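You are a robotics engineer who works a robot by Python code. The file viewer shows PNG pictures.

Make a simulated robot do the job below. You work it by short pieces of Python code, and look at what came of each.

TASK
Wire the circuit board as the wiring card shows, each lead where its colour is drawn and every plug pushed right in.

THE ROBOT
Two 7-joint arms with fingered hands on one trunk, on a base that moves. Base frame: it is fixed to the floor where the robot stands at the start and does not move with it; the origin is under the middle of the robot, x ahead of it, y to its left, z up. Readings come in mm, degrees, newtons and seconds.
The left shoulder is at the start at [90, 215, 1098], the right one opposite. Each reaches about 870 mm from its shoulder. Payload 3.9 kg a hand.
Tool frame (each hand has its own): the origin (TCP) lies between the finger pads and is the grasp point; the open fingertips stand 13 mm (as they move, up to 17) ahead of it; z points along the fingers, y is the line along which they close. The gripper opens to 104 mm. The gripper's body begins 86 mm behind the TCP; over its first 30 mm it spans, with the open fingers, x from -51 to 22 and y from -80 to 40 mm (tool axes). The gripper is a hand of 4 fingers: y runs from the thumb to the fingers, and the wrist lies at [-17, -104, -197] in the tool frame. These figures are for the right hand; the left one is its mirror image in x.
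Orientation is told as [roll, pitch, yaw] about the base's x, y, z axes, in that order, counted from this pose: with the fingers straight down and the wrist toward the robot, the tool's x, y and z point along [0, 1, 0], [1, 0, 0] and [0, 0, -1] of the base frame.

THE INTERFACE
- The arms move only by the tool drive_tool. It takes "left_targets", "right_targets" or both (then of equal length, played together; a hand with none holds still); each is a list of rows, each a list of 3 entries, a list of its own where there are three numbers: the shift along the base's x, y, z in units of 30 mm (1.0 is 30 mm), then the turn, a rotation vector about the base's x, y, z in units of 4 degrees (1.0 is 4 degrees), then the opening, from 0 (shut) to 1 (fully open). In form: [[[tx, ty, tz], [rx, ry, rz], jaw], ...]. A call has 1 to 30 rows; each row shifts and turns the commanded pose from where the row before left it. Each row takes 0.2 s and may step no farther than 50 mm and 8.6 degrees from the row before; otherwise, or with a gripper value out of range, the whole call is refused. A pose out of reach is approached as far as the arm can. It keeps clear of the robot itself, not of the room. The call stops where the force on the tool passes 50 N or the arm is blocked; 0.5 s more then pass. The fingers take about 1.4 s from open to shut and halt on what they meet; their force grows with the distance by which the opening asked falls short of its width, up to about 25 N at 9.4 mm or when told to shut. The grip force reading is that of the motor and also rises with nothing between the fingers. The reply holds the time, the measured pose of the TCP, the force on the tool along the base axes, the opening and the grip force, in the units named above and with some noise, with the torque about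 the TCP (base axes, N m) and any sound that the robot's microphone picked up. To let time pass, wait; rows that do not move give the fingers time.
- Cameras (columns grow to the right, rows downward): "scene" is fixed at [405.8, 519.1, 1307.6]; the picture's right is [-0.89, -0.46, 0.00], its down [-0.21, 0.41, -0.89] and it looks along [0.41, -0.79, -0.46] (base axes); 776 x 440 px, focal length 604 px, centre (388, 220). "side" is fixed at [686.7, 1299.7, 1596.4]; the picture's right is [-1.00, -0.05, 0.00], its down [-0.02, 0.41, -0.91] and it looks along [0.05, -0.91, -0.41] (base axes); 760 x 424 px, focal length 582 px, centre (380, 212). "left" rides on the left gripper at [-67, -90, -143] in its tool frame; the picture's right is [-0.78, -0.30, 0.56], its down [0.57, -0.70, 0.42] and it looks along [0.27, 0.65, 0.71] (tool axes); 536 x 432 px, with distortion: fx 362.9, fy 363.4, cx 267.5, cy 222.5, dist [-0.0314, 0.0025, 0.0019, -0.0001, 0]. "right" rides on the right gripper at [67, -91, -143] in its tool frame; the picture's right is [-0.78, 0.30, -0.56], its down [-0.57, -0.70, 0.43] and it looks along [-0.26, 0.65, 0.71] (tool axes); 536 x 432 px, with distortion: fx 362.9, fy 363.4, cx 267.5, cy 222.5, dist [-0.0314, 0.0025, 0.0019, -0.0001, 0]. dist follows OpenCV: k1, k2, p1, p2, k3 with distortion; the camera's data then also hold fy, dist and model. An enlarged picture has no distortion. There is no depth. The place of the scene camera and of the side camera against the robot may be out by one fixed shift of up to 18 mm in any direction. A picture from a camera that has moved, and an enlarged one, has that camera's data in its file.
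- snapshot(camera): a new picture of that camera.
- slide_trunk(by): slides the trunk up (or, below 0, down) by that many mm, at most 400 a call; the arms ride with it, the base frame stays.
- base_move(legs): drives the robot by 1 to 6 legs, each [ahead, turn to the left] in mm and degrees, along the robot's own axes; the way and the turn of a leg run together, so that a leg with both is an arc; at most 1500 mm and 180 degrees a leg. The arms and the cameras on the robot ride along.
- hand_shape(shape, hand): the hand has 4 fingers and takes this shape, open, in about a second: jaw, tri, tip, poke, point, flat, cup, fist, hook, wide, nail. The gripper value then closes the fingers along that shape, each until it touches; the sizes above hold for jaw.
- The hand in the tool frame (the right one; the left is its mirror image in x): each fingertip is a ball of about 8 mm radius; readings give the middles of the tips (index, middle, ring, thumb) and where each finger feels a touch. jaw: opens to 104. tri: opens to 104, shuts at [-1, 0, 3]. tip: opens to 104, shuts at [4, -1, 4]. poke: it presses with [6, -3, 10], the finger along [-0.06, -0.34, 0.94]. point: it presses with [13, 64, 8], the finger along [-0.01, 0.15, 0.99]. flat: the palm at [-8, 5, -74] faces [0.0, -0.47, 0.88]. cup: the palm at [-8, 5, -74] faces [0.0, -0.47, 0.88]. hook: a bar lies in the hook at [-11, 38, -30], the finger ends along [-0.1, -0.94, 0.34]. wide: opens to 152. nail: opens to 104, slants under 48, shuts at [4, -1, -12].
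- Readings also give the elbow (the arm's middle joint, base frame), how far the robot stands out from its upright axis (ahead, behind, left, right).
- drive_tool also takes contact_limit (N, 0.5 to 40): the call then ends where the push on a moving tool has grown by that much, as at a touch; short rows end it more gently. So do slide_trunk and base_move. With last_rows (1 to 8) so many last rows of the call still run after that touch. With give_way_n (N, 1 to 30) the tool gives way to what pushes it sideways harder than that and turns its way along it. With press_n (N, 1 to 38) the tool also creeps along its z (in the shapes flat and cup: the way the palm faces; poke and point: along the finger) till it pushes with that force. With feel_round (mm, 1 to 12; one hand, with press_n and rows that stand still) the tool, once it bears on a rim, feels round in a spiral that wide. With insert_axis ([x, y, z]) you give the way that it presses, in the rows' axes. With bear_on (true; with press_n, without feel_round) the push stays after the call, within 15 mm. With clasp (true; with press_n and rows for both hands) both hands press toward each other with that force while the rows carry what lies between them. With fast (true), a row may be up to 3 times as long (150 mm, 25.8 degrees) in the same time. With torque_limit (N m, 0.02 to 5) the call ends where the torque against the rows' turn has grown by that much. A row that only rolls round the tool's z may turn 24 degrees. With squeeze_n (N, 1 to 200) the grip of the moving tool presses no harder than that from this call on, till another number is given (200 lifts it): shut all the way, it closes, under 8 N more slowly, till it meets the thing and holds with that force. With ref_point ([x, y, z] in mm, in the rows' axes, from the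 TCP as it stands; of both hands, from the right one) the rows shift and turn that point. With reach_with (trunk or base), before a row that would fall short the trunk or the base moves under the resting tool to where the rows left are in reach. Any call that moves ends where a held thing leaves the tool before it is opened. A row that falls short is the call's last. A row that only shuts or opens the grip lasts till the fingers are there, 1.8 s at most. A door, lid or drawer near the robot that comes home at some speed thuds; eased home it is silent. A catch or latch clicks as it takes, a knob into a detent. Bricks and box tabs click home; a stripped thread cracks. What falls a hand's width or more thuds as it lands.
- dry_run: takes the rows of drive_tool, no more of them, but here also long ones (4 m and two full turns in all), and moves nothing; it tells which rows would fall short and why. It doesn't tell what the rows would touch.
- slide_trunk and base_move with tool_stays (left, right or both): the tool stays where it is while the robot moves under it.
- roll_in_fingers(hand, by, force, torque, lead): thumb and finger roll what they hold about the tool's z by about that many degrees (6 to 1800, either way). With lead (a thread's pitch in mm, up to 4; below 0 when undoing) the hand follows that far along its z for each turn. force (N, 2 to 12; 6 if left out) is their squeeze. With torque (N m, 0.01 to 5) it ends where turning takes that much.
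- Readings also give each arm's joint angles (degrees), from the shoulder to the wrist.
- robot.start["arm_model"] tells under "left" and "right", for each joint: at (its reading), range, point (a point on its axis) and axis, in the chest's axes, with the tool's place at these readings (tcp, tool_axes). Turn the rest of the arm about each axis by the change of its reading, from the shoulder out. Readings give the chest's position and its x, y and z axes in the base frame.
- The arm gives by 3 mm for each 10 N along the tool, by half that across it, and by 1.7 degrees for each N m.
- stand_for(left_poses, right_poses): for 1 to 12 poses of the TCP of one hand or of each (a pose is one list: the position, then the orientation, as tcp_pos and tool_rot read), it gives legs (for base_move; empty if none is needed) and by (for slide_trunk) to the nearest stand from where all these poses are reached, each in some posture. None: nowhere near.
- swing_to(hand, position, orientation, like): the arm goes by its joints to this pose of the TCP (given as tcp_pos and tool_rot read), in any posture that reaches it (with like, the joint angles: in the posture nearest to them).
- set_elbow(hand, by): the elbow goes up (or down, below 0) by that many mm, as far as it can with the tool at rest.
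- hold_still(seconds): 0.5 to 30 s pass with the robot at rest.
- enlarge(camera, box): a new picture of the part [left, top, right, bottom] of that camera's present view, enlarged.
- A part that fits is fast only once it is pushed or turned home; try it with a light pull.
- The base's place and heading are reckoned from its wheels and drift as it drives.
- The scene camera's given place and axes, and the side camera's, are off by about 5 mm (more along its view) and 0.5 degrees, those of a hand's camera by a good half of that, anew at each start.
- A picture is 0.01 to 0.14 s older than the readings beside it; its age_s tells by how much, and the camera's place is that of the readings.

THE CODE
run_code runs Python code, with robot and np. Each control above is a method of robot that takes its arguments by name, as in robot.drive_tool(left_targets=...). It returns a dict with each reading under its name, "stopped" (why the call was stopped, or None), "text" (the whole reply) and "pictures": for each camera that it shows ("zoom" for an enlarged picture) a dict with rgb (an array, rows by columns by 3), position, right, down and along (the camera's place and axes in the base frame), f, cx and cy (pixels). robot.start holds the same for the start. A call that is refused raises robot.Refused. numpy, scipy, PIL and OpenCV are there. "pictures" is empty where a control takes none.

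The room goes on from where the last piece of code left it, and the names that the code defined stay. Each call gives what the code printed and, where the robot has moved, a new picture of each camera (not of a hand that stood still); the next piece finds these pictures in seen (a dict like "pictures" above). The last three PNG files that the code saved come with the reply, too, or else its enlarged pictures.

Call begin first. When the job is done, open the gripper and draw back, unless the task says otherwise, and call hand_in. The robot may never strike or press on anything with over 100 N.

Request:
begin()

```text
The code runs in /workdir/runs/start0.
time_s: 0.0
left_tcp_pos: [575.2, -39.0, 1063.3]
left_tool_rot: [0.0, -0.1, -0.1]
left_ft_force: [0.9, 0.7, 0.5]
left_moment: [0.02, -0.03, -0.01]
left_width: 103.8
left_finger_force: 0.1
left_shape: jaw
left_fingertips: [[-11.1, 58.9, 3.3], [10.8, 60.3, 4.1], [34.5, 60.0, 0.2], [-0.4, -60.4, 1.4]]
left_joint angles: [107.6, 44.8, -72.8, 83.2, -100.6, 83.9, -117.5]
left_elbow: [342.5, 290.9, 1214.6]
right_tcp_pos: [427.2, -429.7, 994.4]
right_tool_rot: [0.0, 0.0, 0.1]
right_ft_force: [-0.6, -0.9, 0.3]
right_moment: [0.02, 0.0, -0.03]
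right_width: 103.6
right_finger_force: 0.1
right_shape: jaw
right_fingertips: [[11.6, 59.2, 3.5], [-11.4, 60.2, 4.4], [-34.9, 59.5, -0.5], [0.0, -60.1, 0.8]]
right_joint angles: [39.5, 146.7, -58.5, 119.2, -36.0, 34.2, 158.1]
right_elbow: [-9.4, -412.1, 1278.9]
trunk travel left (down, up): [-525.0, 415.0]
robot x, y, heading: [-2.5, -1.7, 0.0]
stands out: [653.0, 235.0, 357.0, 554.0]
chest position: [-0.3, -0.7, 1072.6]
chest axes: [[1.0, 0.0, -0.0001], [0.0, 1.0, 0.0001], [0.0001, -0.0001, 1.0]]
at 0 s; pictures: scene, right, left, side
```

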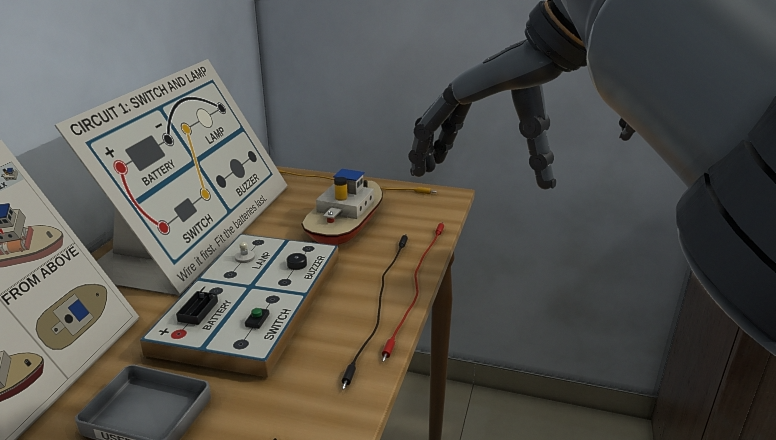

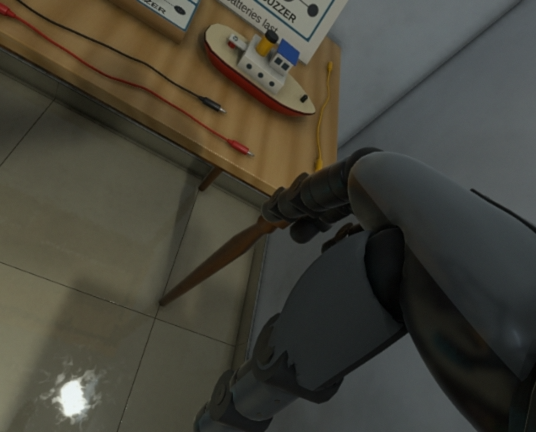

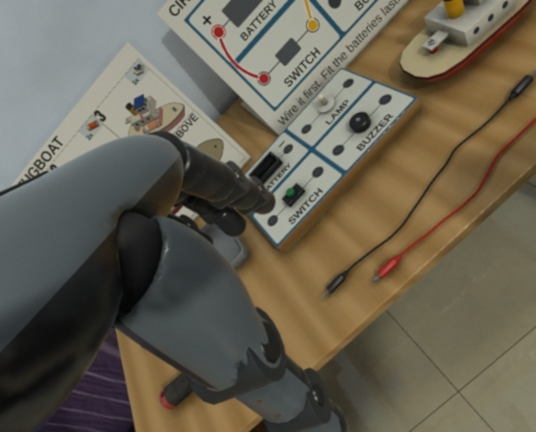

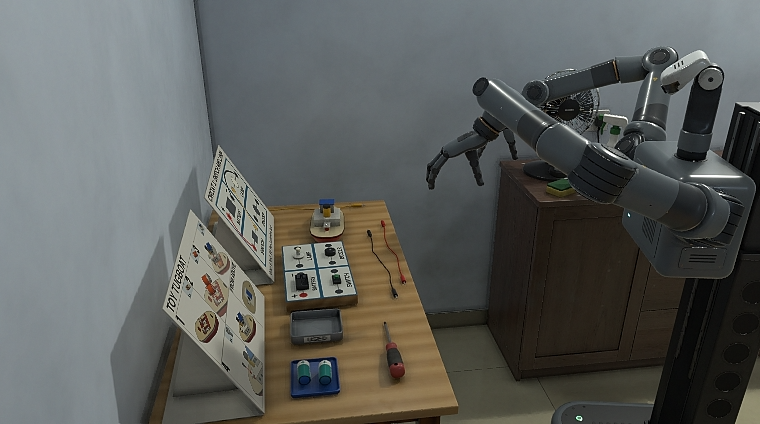

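```python
from PIL import Image
import json
def sv(p,name):
    Image.fromarray(np.asarray(p['rgb']).astype('uint8')).save(name)
r=robot.enlarge(camera='scene',box=[50,50,300,300]); sv(r['pictures']['zoom'],'a.png')
print({k:v for k,v in r['pictures']['zoom'].items() if k!='rgb'}, r['pictures']['zoom']['rgb'].shape)
r=robot.enlarge(camera='scene',box=[130,210,460,410]); sv(r['pictures']['zoom'],'b.png')
r=robot.enlarge(camera='side',box=[240,180,460,420]); sv(r['pictures']['zoom'],'c.png')
print(robot.start.keys())
print(robot.start['arm_model'])
print({c:{k:v for k,v in p.items() if k!='rgb'} for c,p in robot.start['pictures'].items()})
```

```text
{'position': array([ 405.8,  519.1, 1307.6]), 'right': array([-0.89 , -0.456,  0.   ]), 'down': array([-0.2084,  0.4068, -0.8894]), 'along': array([ 0.4056, -0.7916, -0.457 ]), 'f': 1063.8, 'cx': 682.9, 'cy': 299.2, 'age_s': 0.036} (440, 776, 3)
dict_keys(['stopped', 'text', 'time_s', 'left_tcp_pos', 'left_tool_rot', 'left_ft_force', 'left_moment', 'left_width', 'left_finger_force', 'left_shape', 'left_fingertips', 'left_joint angles', 'left_elbow', 'right_tcp_pos', 'right_tool_rot', 'right_ft_force', 'right_moment', 'right_width', 'right_finger_force', 'right_shape', 'right_fingertips', 'right_joint angles', 'right_elbow', 'trunk travel left (down, up)', 'robot x, y, heading', 'stands out', 'chest position', 'chest axes', 'pictures', 'arm_model'])
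{'left': {'at': [107.58, 44.8, -72.84, 83.16, -100.64, 83.93, -117.53], 'range': [[-66.0, 170.0], [-23.0, 147.0], [-147.0, 147.0], [2.0, 144.0], [-164.0, 164.0], [-115.0, 115.0], [-172.0, 172.0]], 'point': [[69.8, 153.7, 0.1], [89.4, 215.3, 25.6], [162.7, 246.8, 59.7], [343.6, 292.7, 143.5], [414.4, 210.6, 175.6], [470.8, -22.1, 187.3], [503.9, -22.1, 143.4]], 'axis': [[0.0, -0.9554, -0.2954], [-0.3021, -0.2816, 0.9107], [-0.8447, -0.3637, -0.3927], [0.4191, 0.0071, -0.9079], [-0.4313, 0.8815, -0.1922], [0.7078, 0.4627, 0.5337], [-0.6019, -0.0004, 0.7986]], 'slides': [False, False, False, False, False, False, False], 'tcp': [575.3, -38.9, -9.3], 'tool_axes': [[-0.0007, 1.0, 0.0001], [1.0, 0.0007, 0.0001], [0.0001, 0.0, -1.0]]}, 'right': {'at': [39.52, 146.68, -58.47, 119.2, -36.0, 34.24, 158.12], 'range': [[-66.0, 170.0], [-23.0, 147.0], [-147.0, 147.0], [2.0, 144.0], [-164.0, 164.0], [-115.0, 115.0], [-172.0, 172.0]], 'point': [[69.8, -153.4, 0.1], [82.9, -221.5, 4.6], [47.8, -272.9, 65.0], [-9.7, -409.7, 205.9], [91.6, -456.1, 186.2], [321.9, -447.2, 120.0], [355.0, -447.1, 76.1]], 'axis': [[0.0, -0.9553, 0.2956], [-0.7713, -0.1881, -0.6081], [-0.4048, -0.5922, 0.6967], [0.4005, 0.5701, 0.7173], [0.9151, -0.2081, -0.3455], [0.296, 0.9284, 0.2248], [0.6023, 0.0012, -0.7982]], 'slides': [False, False, False, False, False, False, False], 'tcp': [426.4, -430.2, -76.5], 'tool_axes': [[-0.0017, 1.0, 0.0003], [1.0, 0.0017, 0.0006], [0.0006, 0.0003, -1.0]]}}
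{'scene': {'position': array([ 405.8,  519.1, 1307.6]), 'right': array([-0.89 , -0.456,  0.   ]), 'down': array([-0.2084,  0.4068, -0.8894]), 'along': array([ 0.4056, -0.7916, -0.457 ]), 'f': 604.4, 'cx': 388.0, 'cy': 220.0, 'age_s': 0.036}, 'right': {'position': array([ 336.2, -363.4, 1138.1]), 'right': array([ 0.2973, -0.7758,  0.5565]), 'down': array([-0.6999, -0.5736, -0.4257]), 'along': array([ 0.6495, -0.2628, -0.7135]), 'f': 362.9, 'cx': 267.5, 'cy': 222.5, 'fy': 363.4, 'dist': array([-0.0314,  0.0025,  0.0019, -0.0001,  0.    ]), 'model': 'radial', 'age_s': 0.022}, 'left': {'position': array([ 484.7, -106.2, 1205.4]), 'right': array([-0.2954, -0.7757, -0.5577]), 'down': array([-0.7016,  0.5724, -0.4245]), 'along': array([ 0.6485,  0.2658, -0.7133]), 'f': 362.9, 'cx': 267.5, 'cy': 222.5, 'fy': 363.4, 'dist': array([-0.0314,  0.0025,  0.0019, -0.0001,  0.    ]), 'model': 'radial', 'age_s': 0.026}, 'side': {'position': array([ 686.7, 1299.7, 1596.4]), 'right': array([-0.9987, -0.0516,  0.    ]), 'down': array([-0.0214,  0.4143, -0.9099]), 'along': array([ 0.0469, -0.9087, -0.4148]), 'f': 582.5, 'cx': 380.0, 'cy': 212.0, 'age_s': 0.035}}
at 0 s; pictures: a.png, b.png, c.png
```

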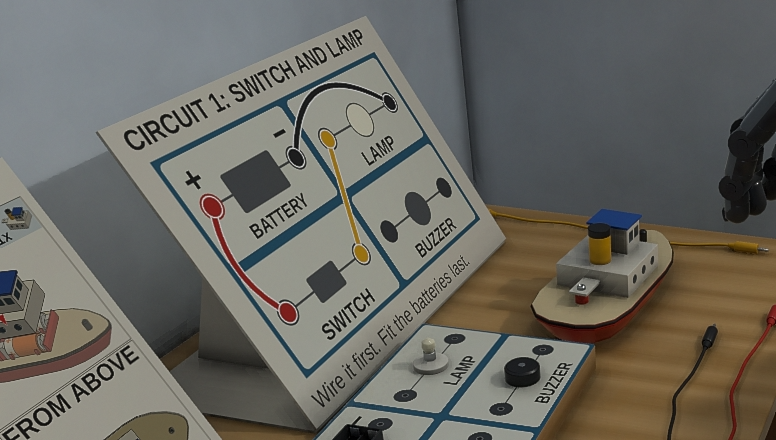

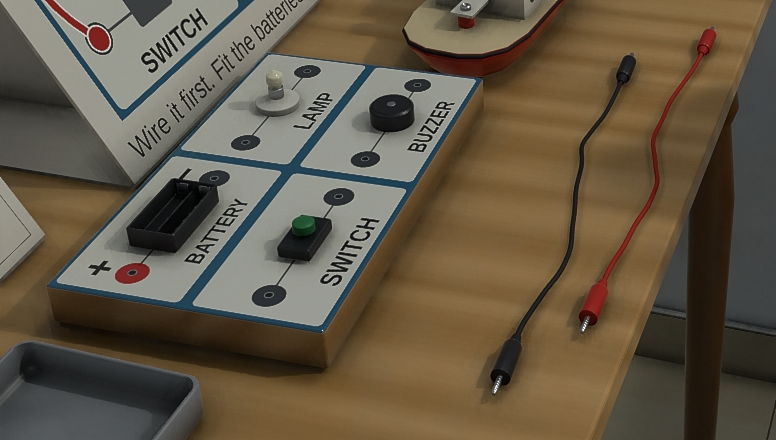

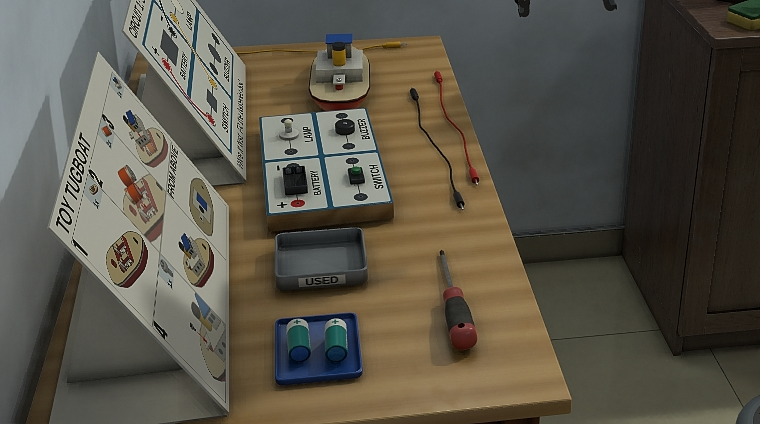

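```python
import cv2
from scipy.spatial.transform import Rotation as Rot
np.set_printoptions(precision=2,suppress=True,linewidth=150)
def ray(p,u,v):
    if p.get('dist') is not None and 'dist' in p:
        K=np.array([[p['f'],0,p['cx']],[0,p.get('fy',p['f']),p['cy']],[0,0,1.]])
        x,y=cv2.undistortPoints(np.array([[[u,v]]],float),K,np.array(p['dist'],float))[0,0]
    else:
        x=(u-p['cx'])/p['f']; y=(v-p['cy'])/p.get('fy',p['f'])
    d=np.array(p['along'])+x*np.array(p['right'])+y*np.array(p['down'])
    return np.array(p['position'],float), d/np.linalg.norm(d)
def onz(p,u,v,z):
    o,d=ray(p,u,v); return o+d*(z-o[2])/d[2]
def tri(obs):
    A=np.zeros((3,3));b=np.zeros(3);R=[]
    for p,u,v in obs:
        o,d=ray(p,u,v);M=np.eye(3)-np.outer(d,d);A+=M;b+=M@o;R.append((o,M))
    X=np.linalg.solve(A,b)
    return X,[round(float(np.linalg.norm(M@(X-o))),1) for o,M in R]
def proj(p,X):
    X=np.array(X,float)-np.array(p['position'])
    z=X@np.array(p['along']);x=X@np.array(p['right'])/z;y=X@np.array(p['down'])/z
    if 'dist' in p and p['dist'] is not None:
        k1,k2,p1,p2,k3=p['dist'];r2=x*x+y*y;f=1+k1*r2+k2*r2*r2
        x,y=x*f+2*p1*x*y+p2*(r2+2*x*x),y*f+p1*(r2+2*y*y)+2*p2*x*y
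    return np.array([p['cx']+p['f']*x,p['cy']+p.get('fy',p['f'])*y])
S=robot.start['pictures']
sc,sd,L,R_=S['scene'],S['side'],S['left'],S['right']
print('black plug near',tri([(sc,348,376),(sd,393,292),(L,336,283)]))
print('red plug near',tri([(sc,388,347),(sd,402,279),(L,388,268)]))
print('black far',tri([(sc,403,241),(sd,369,233),(L,522,86),(R_,211,103)]))
print('red far',tri([(sc,440,229),(sd,383,223),(R_,237,146)]))
print('yellow',tri([(sc,423,190),(R_,319,165)]))
print('switch left',tri([(sc,240,344),(L,273,220)]))
print('buzz right',tri([(sc,309,249),(L,385,99)]))
print('lamp left',tri([(sc,230,275),(L,306,129)]))
print('table corner',tri([(sc,474,190),(sd,384,201)]))
r=robot.enlarge(camera='right',box=[180,20,400,200]); sv(r['pictures']['zoom'],'a.png')
r=robot.enlarge(camera='left',box=[230,50,450,300]); sv(r['pictures']['zoom'],'b.png')
r=robot.enlarge(camera='scene',box=[320,310,420,410]); sv(r['pictures']['zoom'],'c.png')
```

```text
black plug near (array([721.82,   1.32, 770.73]), [6.8, 4.0, 4.6])
red plug near (array([699.73, -68.52, 772.06]), [6.6, 2.5, 4.6])
black far (array([ 807.36, -337.39,  773.99]), [7.9, 2.1, 1.6, 6.7])
red far (array([ 765.65, -406.37,  775.92]), [7.1, 2.5, 8.2])
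yellow (array([ 866.84, -549.87,  773.42]), [8.3, 8.3])
switch left (array([867.97,  39.83, 789.77]), [6.0, 6.0])
buzz right (array([ 925.21, -207.77,  794.67]), [4.3, 4.3])
lamp left (array([990.38, -84.11, 792.55]), [5.5, 5.5])
table corner (array([ 770.25, -585.15,  783.26]), [3.9, 3.9])
at 0 s; pictures: a.png, b.png, c.png
```

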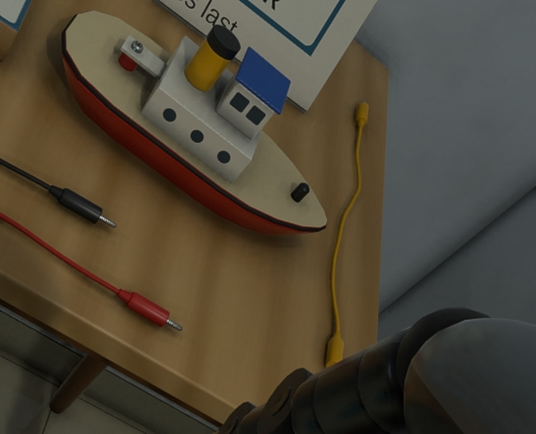

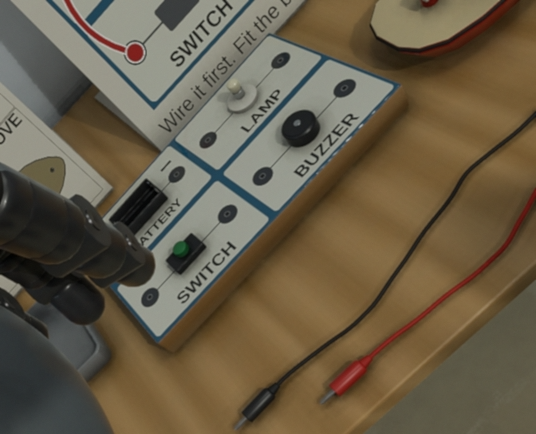

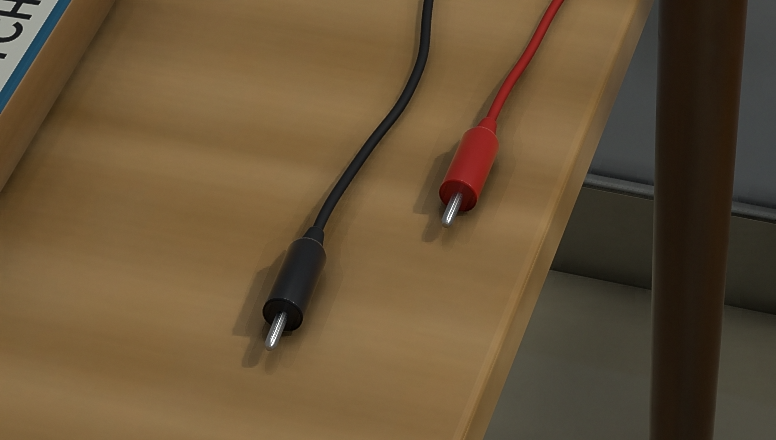

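```python
import time
r=robot.hand_shape(shape='tip',hand='left'); print(r['text'])
r=robot.enlarge(camera='scene',box=[380,0,680,220]); sv(r['pictures']['zoom'],'a.png')
for j in [0.5,0.25,0.12]:
    r=robot.drive_tool(left_targets=[[[0,0,0],[0,0,0],j]]); print(j,r['left_width'],r['left_fingertips'])
r=robot.enlarge(camera='scene',box=[380,0,680,220]); sv(r['pictures']['zoom'],'b.png')
r=robot.hand_shape(shape='nail',hand='left'); print(r['left_fingertips'])
for j in [0.5,0.35,0.25,0.12]:
    r=robot.drive_tool(left_targets=[[[0,0,0],[0,0,0],j]]); print(j,r['left_width'],r['left_fingertips'])
r=robot.enlarge(camera='scene',box=[380,0,680,220]); sv(r['pictures']['zoom'],'c.png')
```

```text
time_s: 0.9
left_tcp_pos: [575.2, -39.0, 1063.3]
left_tool_rot: [0.0, -0.1, 0.0]
left_ft_force: [1.4, 0.3, -0.1]
left_moment: [-0.03, -0.01, 0.0]
left_width: 98.2
left_finger_force: 0.0
left_shape: tip
left_fingertips: [[-12.3, 58.0, 3.4], [11.0, -4.0, -40.9], [28.9, -8.3, -49.1], [-0.4, -60.4, 1.4]]
left_joint angles: [107.6, 44.8, -72.8, 83.2, -100.7, 83.9, -117.5]
left_elbow: [342.5, 290.9, 1214.6]
right_tcp_pos: [427.2, -429.7, 994.4]
right_tool_rot: [0.0, 0.0, 0.1]
right_ft_force: [-0.1, -0.2, 0.4]
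right_moment: [0.04, -0.01, -0.01]
right_width: 103.6
right_finger_force: 0.0
right_shape: jaw
right_fingertips: [[11.6, 59.2, 3.5], [-11.4, 60.2, 4.4], [-34.9, 59.5, -0.5], [0.0, -60.1, 0.8]]
right_joint angles: [39.5, 146.7, -58.5, 119.2, -36.0, 34.2, 158.1]
right_elbow: [-9.4, -412.1, 1278.9]
trunk travel left (down, up): [-525.0, 415.0]
robot x, y, heading: [-2.5, -1.7, 0.0]
stands out: [643.0, 235.0, 357.0, 554.0]
chest position: [-0.4, -0.7, 1072.6]
chest axes: [[1.0, 0.0, -0.0001], [0.0, 1.0, 0.0001], [0.0001, -0.0001, 1.0]]
0.5 50.4 [[-10.4, 30.8, 3.7], [11.6, -3.0, -45.5], [29.7, -6.5, -54.6], [-0.1, -35.3, 3.3]]
0.25 25.4 [[-7.8, 19.7, 4.0], [11.3, -4.6, -46.1], [29.7, -6.5, -54.6], [-0.5, -21.0, 2.9]]
0.12 11.6 [[-8.7, 11.2, 4.7], [10.9, -2.8, -45.4], [30.2, -6.9, -55.0], [-0.2, -11.9, 3.5]]
[[-12.8, 57.2, 3.3], [10.9, -2.8, -45.4], [30.0, -6.5, -53.2], [-0.4, -58.7, 2.9]]
0.5 52.2 [[-10.4, 32.2, -9.9], [11.4, -4.0, -45.2], [30.0, -6.5, -53.2], [0.2, -34.9, -9.6]]
0.35 35.1 [[-9.0, 23.3, -10.8], [11.4, -3.6, -46.7], [30.0, -6.5, -53.2], [-0.4, -26.5, -12.9]]
0.25 26.6 [[-9.0, 19.8, -12.5], [11.4, -3.6, -46.7], [30.0, -6.5, -53.2], [-1.3, -21.8, -13.6]]
0.12 13.6 [[-8.3, 12.9, -12.5], [11.4, -3.6, -46.7], [30.0, -6.5, -53.2], [-0.8, -15.5, -13.9]]
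at 11 s; pictures: scene, left, side, a.png, b.png, c.png
```

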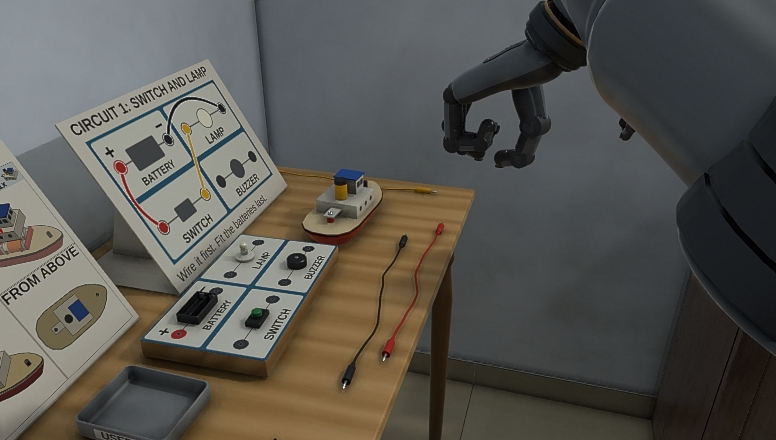

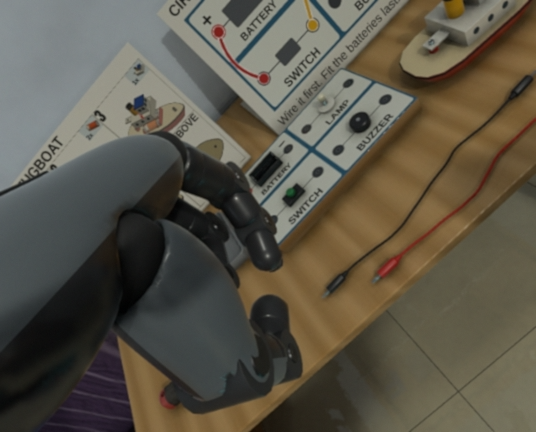

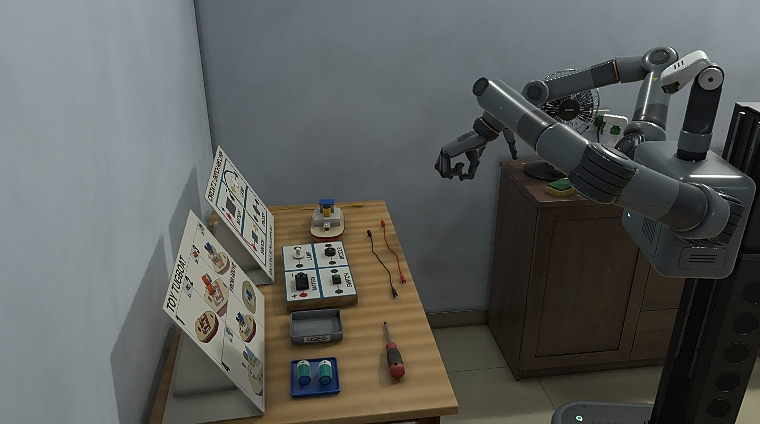

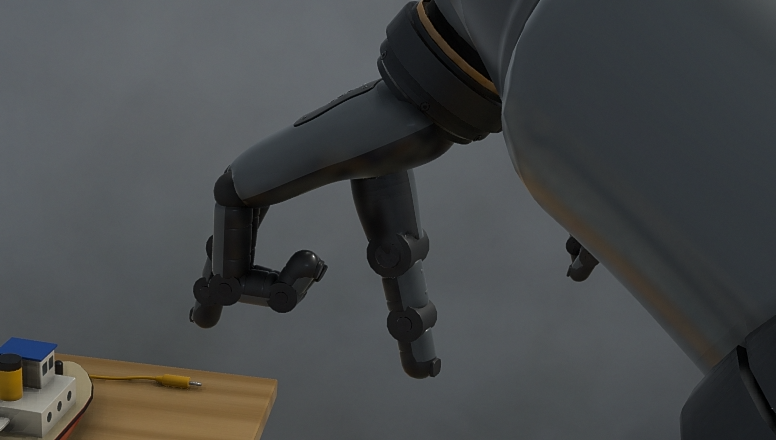

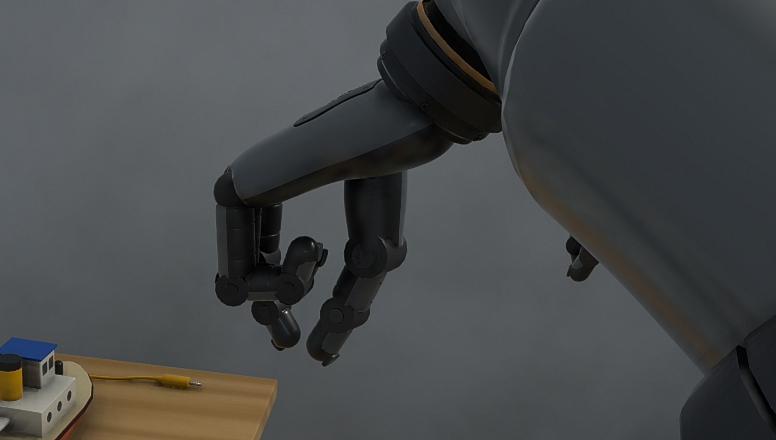

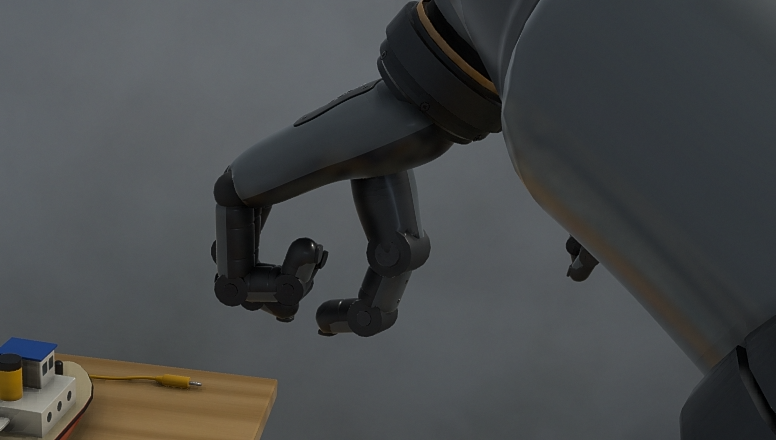

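```python
R0=np.array([[0,1,0],[1,0,0],[0,0,-1.]]).T
def rpy2R(rpy): return Rot.from_euler('xyz',rpy,degrees=True).as_matrix()@R0
def R2rpy(R): return Rot.from_matrix(R@R0.T).as_euler('xyz',degrees=True)
last={}
JAW={'left':0.12,'right':1.0}
def upd(r):
    global last
    if 'left_tcp_pos' in r: last=r
    return r
def pose(h): return np.array(last[h+'_tcp_pos'],float), rpy2R(last[h+'_tool_rot'])
def rows_to(p0,Ra,p1,Rb,jaw,step=30,astep=6,nmin=1):
    dp=np.array(p1,float)-p0; rv=Rot.from_matrix(Rb@Ra.T).as_rotvec(degrees=True)
    n=max(nmin,int(np.ceil(np.linalg.norm(dp)/step)),int(np.ceil(np.linalg.norm(rv)/astep)))
    return [[list(map(float,dp/n/30)),list(map(float,rv/n/4)),float(jaw)] for _ in range(n)]
def brief(r,h):
    print(h,'t',r['time_s'],'pos',r[h+'_tcp_pos'],'rot',r[h+'_tool_rot'],'F',r[h+'_ft_force'],'w',r[h+'_width'],'ff',r[h+'_finger_force'],'stop',r['stopped'])
def extra(r):
    # lines of the reply that are not routine readings
    skip=('time_s','left_tcp','left_tool','left_ft','left_mom','left_width','left_finger_f','left_shape','left_fingertips','left_joint','left_elbow','right_tcp','right_tool','right_ft','right_mom','right_width','right_finger_f','right_shape','right_fingertips','right_joint','right_elbow','trunk travel','robot x','stands out','chest')
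    for l in r['text'].split('\n'):
        if l.strip() and not l.startswith(skip): print('   >',l)
def move(h,p=None,R=None,jaw=None,step=30,astep=6,dp=None,quiet=False,**kw):
    p0,Ra=pose(h)
    if p is None: p=p0.copy()
    if dp is not None: p=np.array(p)+np.array(dp,float)
    if R is None: R=Ra
    if jaw is not None: JAW[h]=jaw
    rows=rows_to(p0,Ra,p,R,JAW[h],step,astep)
    for i in range(0,len(rows),30):
        r=upd(robot.drive_tool(**{h+'_targets':rows[i:i+30]},**kw))
        if not quiet or r['stopped']: extra(r)
        if r['stopped']: break
    if not quiet: brief(r,h)
    return r
def dry(h,wps):
    p0,Ra=pose(h); rows=[]
    for p,R in wps:
        dp=np.array(p,float)-p0; rv=Rot.from_matrix(R@Ra.T).as_rotvec(degrees=True)
        rows.append([list(map(float,dp/30)),list(map(float,rv/4)),JAW[h]]); p0=np.array(p,float);Ra=R
    return robot.dry_run(**{h+'_targets':rows})
def shape(h,s):
    r=upd(robot.hand_shape(shape=s,hand=h)); JAW[h]=1.0; return r
def zoom(cam,box,name=None):
    p=robot.enlarge(camera=cam,box=[int(round(b)) for b in box])['pictures']['zoom']
    if name: sv(p,name)
    return p
def snap(cam): return robot.snapshot(camera=cam)['pictures'][cam]
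shape('left','tip')
move('left',jaw=0.13)
print(last['left_fingertips'])
HV=[]
HV.append((zoom('scene',[400,20,640,200],'a.png'),dict(last)))
print(dry('left',[([575,-39,1063],rpy2R([0,0,-90]))])['text'])
print(dry('left',[([575,-39,1063],rpy2R([0,0,60]))])['text'])
print(dry('left',[([575,-39,1063],rpy2R([60,0,0]))])['text'])
print(dry('left',[([575,-39,1063],rpy2R([-60,0,0]))])['text'])
zoom('side',[410,60,570,200],'b.png')
zoom('left',[170,180,370,380],'c.png')
```

```text
> left_mean force: [0.01, -0.11, 0.03]
   > right_mean force: [-0.1, 0.02, -0.08]
   > left joints allow a turn about the tool's z of: [40.0, -80.0]
left t 14.3 pos [575.2, -39.0, 1063.3] rot [0.0, -0.1, -0.1] F [-0.9, -0.6, -0.1] w 14.0 ff 0.0 stop None
[[-8.5, 13.1, 4.1], [10.9, -3.3, -46.0], [30.0, -6.5, -53.2], [0.6, -15.5, 2.4]]
left hand would fall short: row 1 (row 1: joint 7 at its end (1 is at the shoulder); short by 0.0 mm and 44.0 degrees; another posture of the arm reaches the last pose; with reach_with the robot looks for a place from which the rows are in reach)
left fingertips at the last pose, as now bent (base frame): [[567.0, -52.0, 1059.0], [586.0, -36.0, 1109.0], [605.0, -32.0, 1117.0], [575.0, -23.0, 1060.0]]
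every row is in reach
left fingertips at the last pose, as now bent (base frame): [[589.0, -32.0, 1059.0], [564.0, -36.0, 1109.0], [546.0, -30.0, 1117.0], [567.0, -53.0, 1060.0]]
every row is in reach
left fingertips at the last pose, as now bent (base frame): [[588.0, -39.0, 1054.0], [572.0, -73.0, 1095.0], [568.0, -71.0, 1115.0], [559.0, -36.0, 1061.0]]
every row is in reach
left fingertips at the last pose, as now bent (base frame): [[588.0, -46.0, 1067.0], [572.0, 6.0, 1076.0], [568.0, 23.0, 1064.0], [559.0, -42.0, 1061.0]]
at 14 s; pictures: scene, side, a.png, b.png, c.png
```

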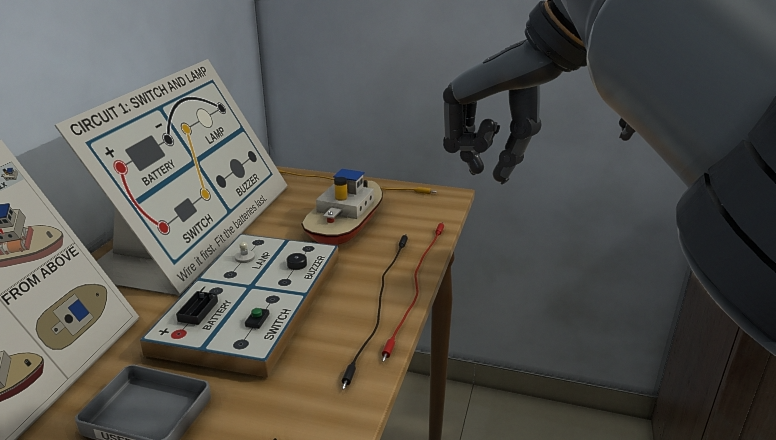

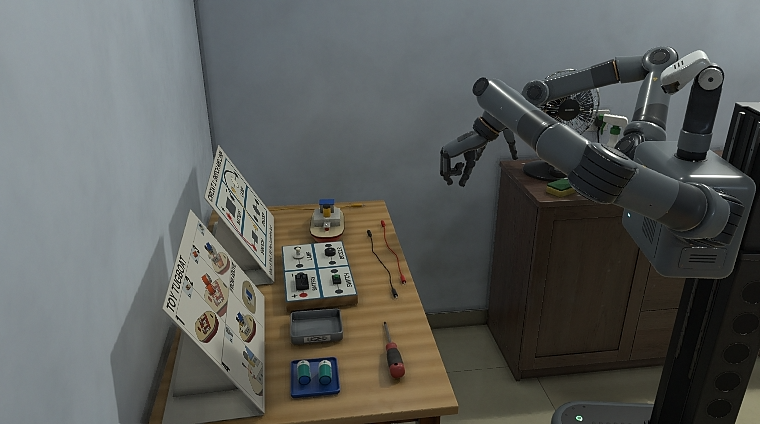

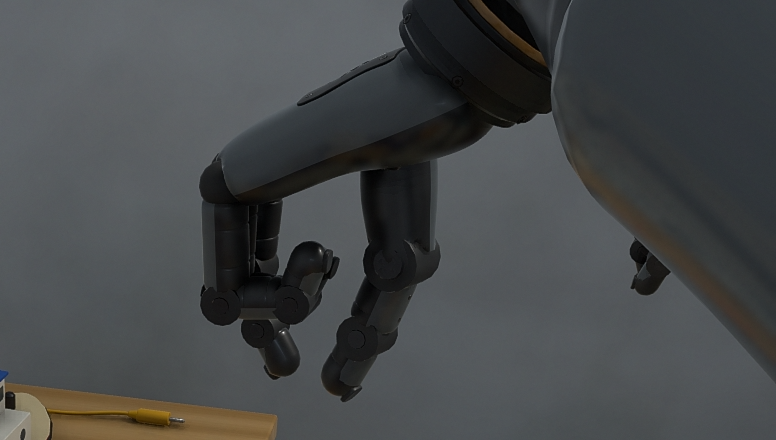

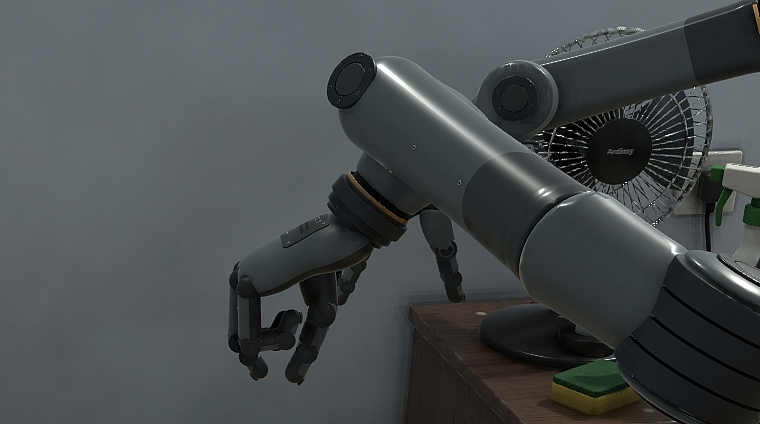

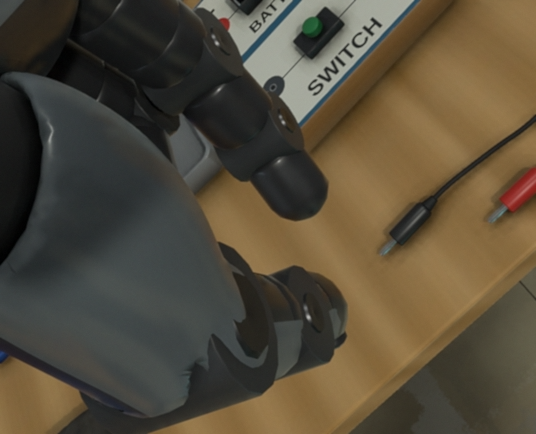

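```python
CAL=[]  # hand camera views for calibration
def calview(h):
    p=snap(h); CAL.append((h,p,dict(last))); return p
calview('left'); calview('right')
move('left',R=rpy2R([0,0,75]))
HV.append((zoom('scene',[380,0,680,220],'a.png'),dict(last)))
HV.append((zoom('side',[380,60,560,200],'b.png'),dict(last)))
calview('left')
print(last['left_joint angles'],last['left_elbow'])
```

```text
> left joints allow a turn about the tool's z of: [120.0, -10.0]
left t 17.4 pos [575.0, -38.9, 1063.5] rot [0.0, 0.1, 75.2] F [0.9, -0.2, -0.2] w 14.3 ff 0.1 stop None
[125.1, 17.4, -102.3, 45.0, -77.5, 112.4, -64.5] [331.0, 142.5, 1251.9]
at 17 s; pictures: scene, left, side, a.png, b.png
```

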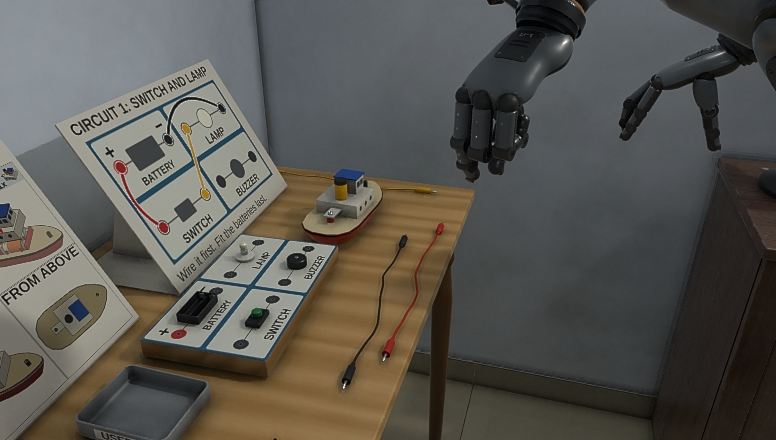

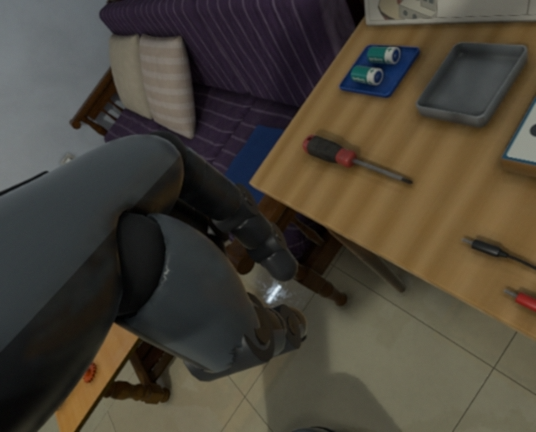

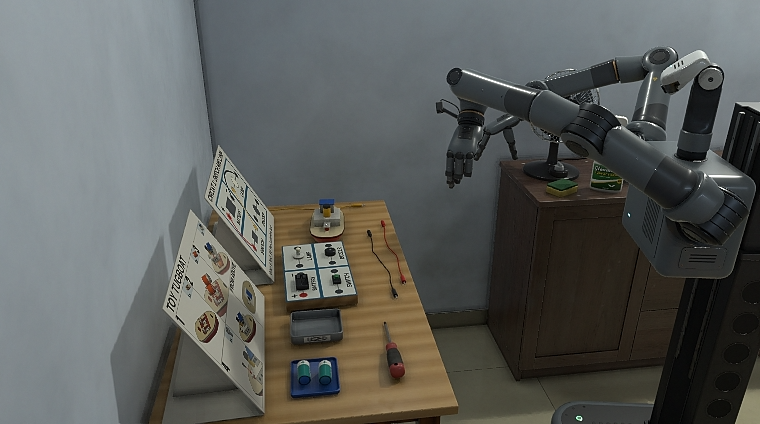

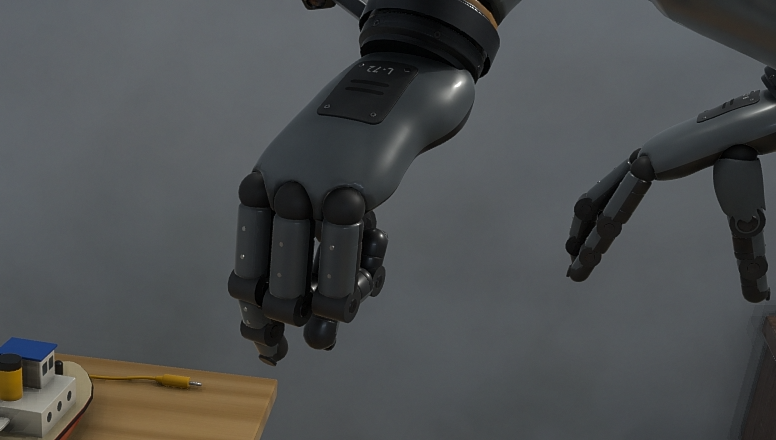

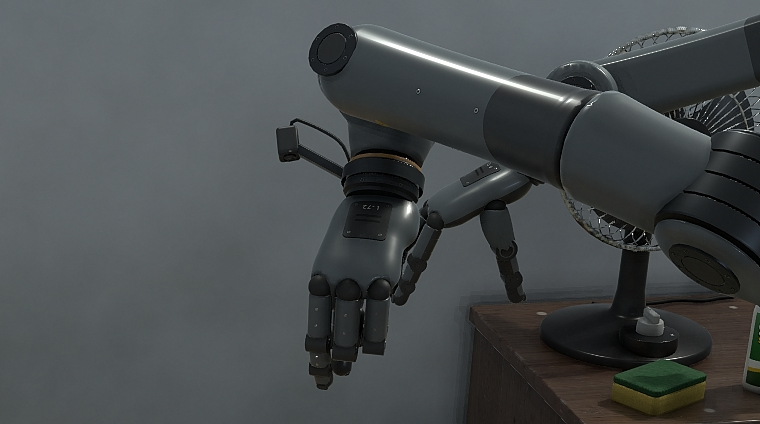

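```python
def toolcam(p,st,h):
    P=np.array(st[h+'_tcp_pos']);R=rpy2R(st[h+'_tool_rot'])
    q=dict(p); q['position']=R.T@(np.array(p['position'])-P)
    for k in ('right','down','along'): q[k]=R.T@np.array(p[k])
    return q
v1=toolcam(*HV[0],'left'); v2=toolcam(*HV[1],'left'); v3=toolcam(*HV[2],'left')
ft=HV[0][1]['left_fingertips']
for v in (v1,v2,v3): print([proj(v,f).round(0) for f in ft])
for n,a,b in [('ringPIPcap',(218,307),(352,308)),('ringDIPcap',(290,305),(380,283)),('ringMCP',(217,182),(345,204)),('indextip',(284,364),(273,351)),('thumbtip',(338,378),(320,333))]:
    print(n,tri([(v1,*a),(v2,*b)]))
AM=robot.start['arm_model']
def fk(h,q,pts=False):
    m=AM[h]; T=np.eye(4); P=[]
    for i in range(7):
        ax=np.array(m['axis'][i]);ax=ax/np.linalg.norm(ax);pt=np.array(m['point'][i])
        P.append(T[:3,:3]@pt+T[:3,3])
        Rr=Rot.from_rotvec(ax*np.radians(q[i]-m['at'][i])).as_matrix()
        Ti=np.eye(4);Ti[:3,:3]=Rr;Ti[:3,3]=pt-Rr@pt; T=T@Ti
    p=T[:3,:3]@np.array(m['tcp'])+T[:3,3]; R=T[:3,:3]@np.array(m['tool_axes']).T
    return (p,R,np.array(P)) if pts else (p,R)
p,R,P=fk('left',last['left_joint angles'],True)
print(p+last['chest position'],R2rpy(R),P+last['chest position'])
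print(robot.start['text'])
zoom('side',[520,300,760,424],'a.png')
```

```text
[array([288., 378.]), array([320., 287.]), array([313., 285.]), array([346., 394.])]
[array([277., 363.]), array([335., 270.]), array([374., 263.]), array([323., 348.])]
[array([316., 387.]), array([347., 324.]), array([372., 317.]), array([334., 373.])]
ringPIPcap (array([ 40.27,  28.15, -42.23]), [0.4, 0.4])
ringDIPcap (array([ 37.68,  -0.29, -46.6 ]), [0.0, 0.0])
ringMCP (array([ 34.65,  33.23, -90.87]), [1.0, 1.0])
indextip (array([-9.6 , 15.64, -2.33]), [0.6, 0.6])
thumbtip (array([  0.72, -11.75,  -5.84]), [1.4, 1.4])
[ 574.85  -39.64 1063.71] [-0.13  0.24 75.22] [[  69.5   153.   1072.8 ]
 [  86.33  212.94 1103.66]
 [ 157.29  198.45 1151.44]
 [ 326.64  138.54 1249.36]
 [ 413.96   72.69 1278.04]
 [ 531.67 -135.42 1260.73]
 [ 540.18 -103.65 1216.68]]
time_s: 0.0
left_tcp_pos: [575.2, -39.0, 1063.3]
left_tool_rot: [0.0, -0.1, -0.1]
left_ft_force: [0.9, 0.7, 0.5]
left_moment: [0.02, -0.03, -0.01]
left_width: 103.8
left_finger_force: 0.1
left_shape: jaw
left_fingertips: [[-11.1, 58.9, 3.3], [10.8, 60.3, 4.1], [34.5, 60.0, 0.2], [-0.4, -60.4, 1.4]]
left_joint angles: [107.6, 44.8, -72.8, 83.2, -100.6, 83.9, -117.5]
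left_elbow: [342.5, 290.9, 1214.6]
right_tcp_pos: [427.2, -429.7, 994.4]
right_tool_rot: [0.0, 0.0, 0.1]
right_ft_force: [-0.6, -0.9, 0.3]
right_moment: [0.02, 0.0, -0.03]
right_width: 103.6
right_finger_force: 0.1
right_shape: jaw
right_fingertips: [[11.6, 59.2, 3.5], [-11.4, 60.2, 4.4], [-34.9, 59.5, -0.5], [0.0, -60.1, 0.8]]
right_joint angles: [39.5, 146.7, -58.5, 119.2, -36.0, 34.2, 158.1]
right_elbow: [-9.4, -412.1, 1278.9]
trunk travel left (down, up): [-525.0, 415.0]
robot x, y, heading: [-2.5, -1.7, 0.0]
stands out: [653.0, 235.0, 357.0, 554.0]
chest position: [-0.3, -0.7, 1072.6]
chest axes: [[1.0, 0.0, -0.0001], [0.0, 1.0, 0.0001], [0.0001, -0.0001, 1.0]]
at 17 s; pictures: a.png
```

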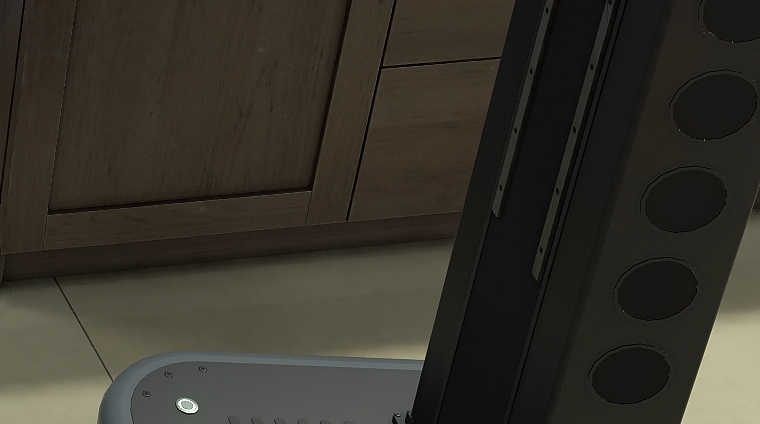

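```python
print('cab corner',tri([(sc,722,156),(sd,498,162)]))
print('cab front-left',onz(sd,535,203,950),onz(sd,620,196,950))
print('base',onz(sd,553,414,200),onz(sd,553,414,300),onz(sd,570,403,200))
for n,uv in [('table FL',(457,407)),('table FR',(384,201))]: print(n,onz(sd,*uv,765))
print('card TL',tri([(sc,55,124),(sd,205,195)]),'TR',tri([(sc,208,60),(sd,219,146)]),'BL',tri([(sc,178,293),(sd,274,284)]),'BR',tri([(sc,287,189),(sd,274,216)]))
print('tug card BR',tri([(sc,139,318),(sd,265,297)]),)
for n,uv in [('board FL',(266,361)),('board FR',(338,246)),('board BL',(141,340)),('board BR',(241,235))]: print(n,onz(sc,*uv,797))
for n,uv in [('bat+',(179,334)),('bat-',(216,290)),('swL',(240,344)),('swR',(272,299)),('lampL',(230,275)),('lampR',(258,242)),('buzL',(286,282)),('buzR',(309,249))]: print(n,onz(sc,*uv,797))
print('yellow far',onz(R_,331,67,768),'yellow near',onz(R_,319,165,768), 'table BR',onz(R_,342,48,762),'bow',onz(R_,315,112,790))
print('boat top',tri([(sc,349,173),(sd,326,201),(R_,288,50)]))
print('leg foot',onz(R_,163,303,0))
```

```text
cab corner (array([ 317.98, -987.04,  797.35]), [7.1, 7.1])
cab front-left [ 334.23 -198.51  950.  ] [  83.11 -261.28  950.  ]
base [ 195.07 -192.33  200.  ] [230.27 -85.48 300.  ] [ 126.94 -246.55  200.  ]
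table FL [580.05 401.93 765.  ]
table FR [ 771.27 -617.45  765.  ]
card TL (array([1180.03,   14.8 , 1044.89]), [0.4, 0.4]) TR (array([1269.44, -388.05, 1040.98]), [3.3, 3.3]) BL (array([1038.21,  -15.57,  784.4 ]), [5.1, 5.1]) BR (array([1124.24, -417.55,  787.1 ]), [2.5, 2.5])
tug card BR (array([1045.4 ,   53.69,  784.58]), [2.1, 2.1])
board FL [818.15  54.48 797.  ]
board FR [ 890.63 -240.09  797.  ]
board BL [992.44  96.43 797.  ]
board BR [1063.29 -195.63  797.  ]
bat+ [956.69  63.72 797.  ]
bat- [984.54 -41.38 797.  ]
swL [869.54  42.83 797.  ]
swR [894.95 -60.67 797.  ]
lampL [993.63 -83.99 797.  ]
lampR [1020.81 -189.05  797.  ]
buzL [ 903.53 -107.62  797.  ]
buzR [ 928.92 -208.96  797.  ]
yellow far [1197.76 -493.76  768.  ] yellow near [ 860.38 -547.61  768.  ] table BR [1346.74 -502.9   762.  ] bow [ 952.02 -492.68  790.  ]
boat top (array([ 946.03, -384.21,  859.06]), [8.8, 2.8, 10.6])
leg foot [ 815.82 -558.44    0.  ]
at 17 s; pictures: none, as the robot has not moved
```

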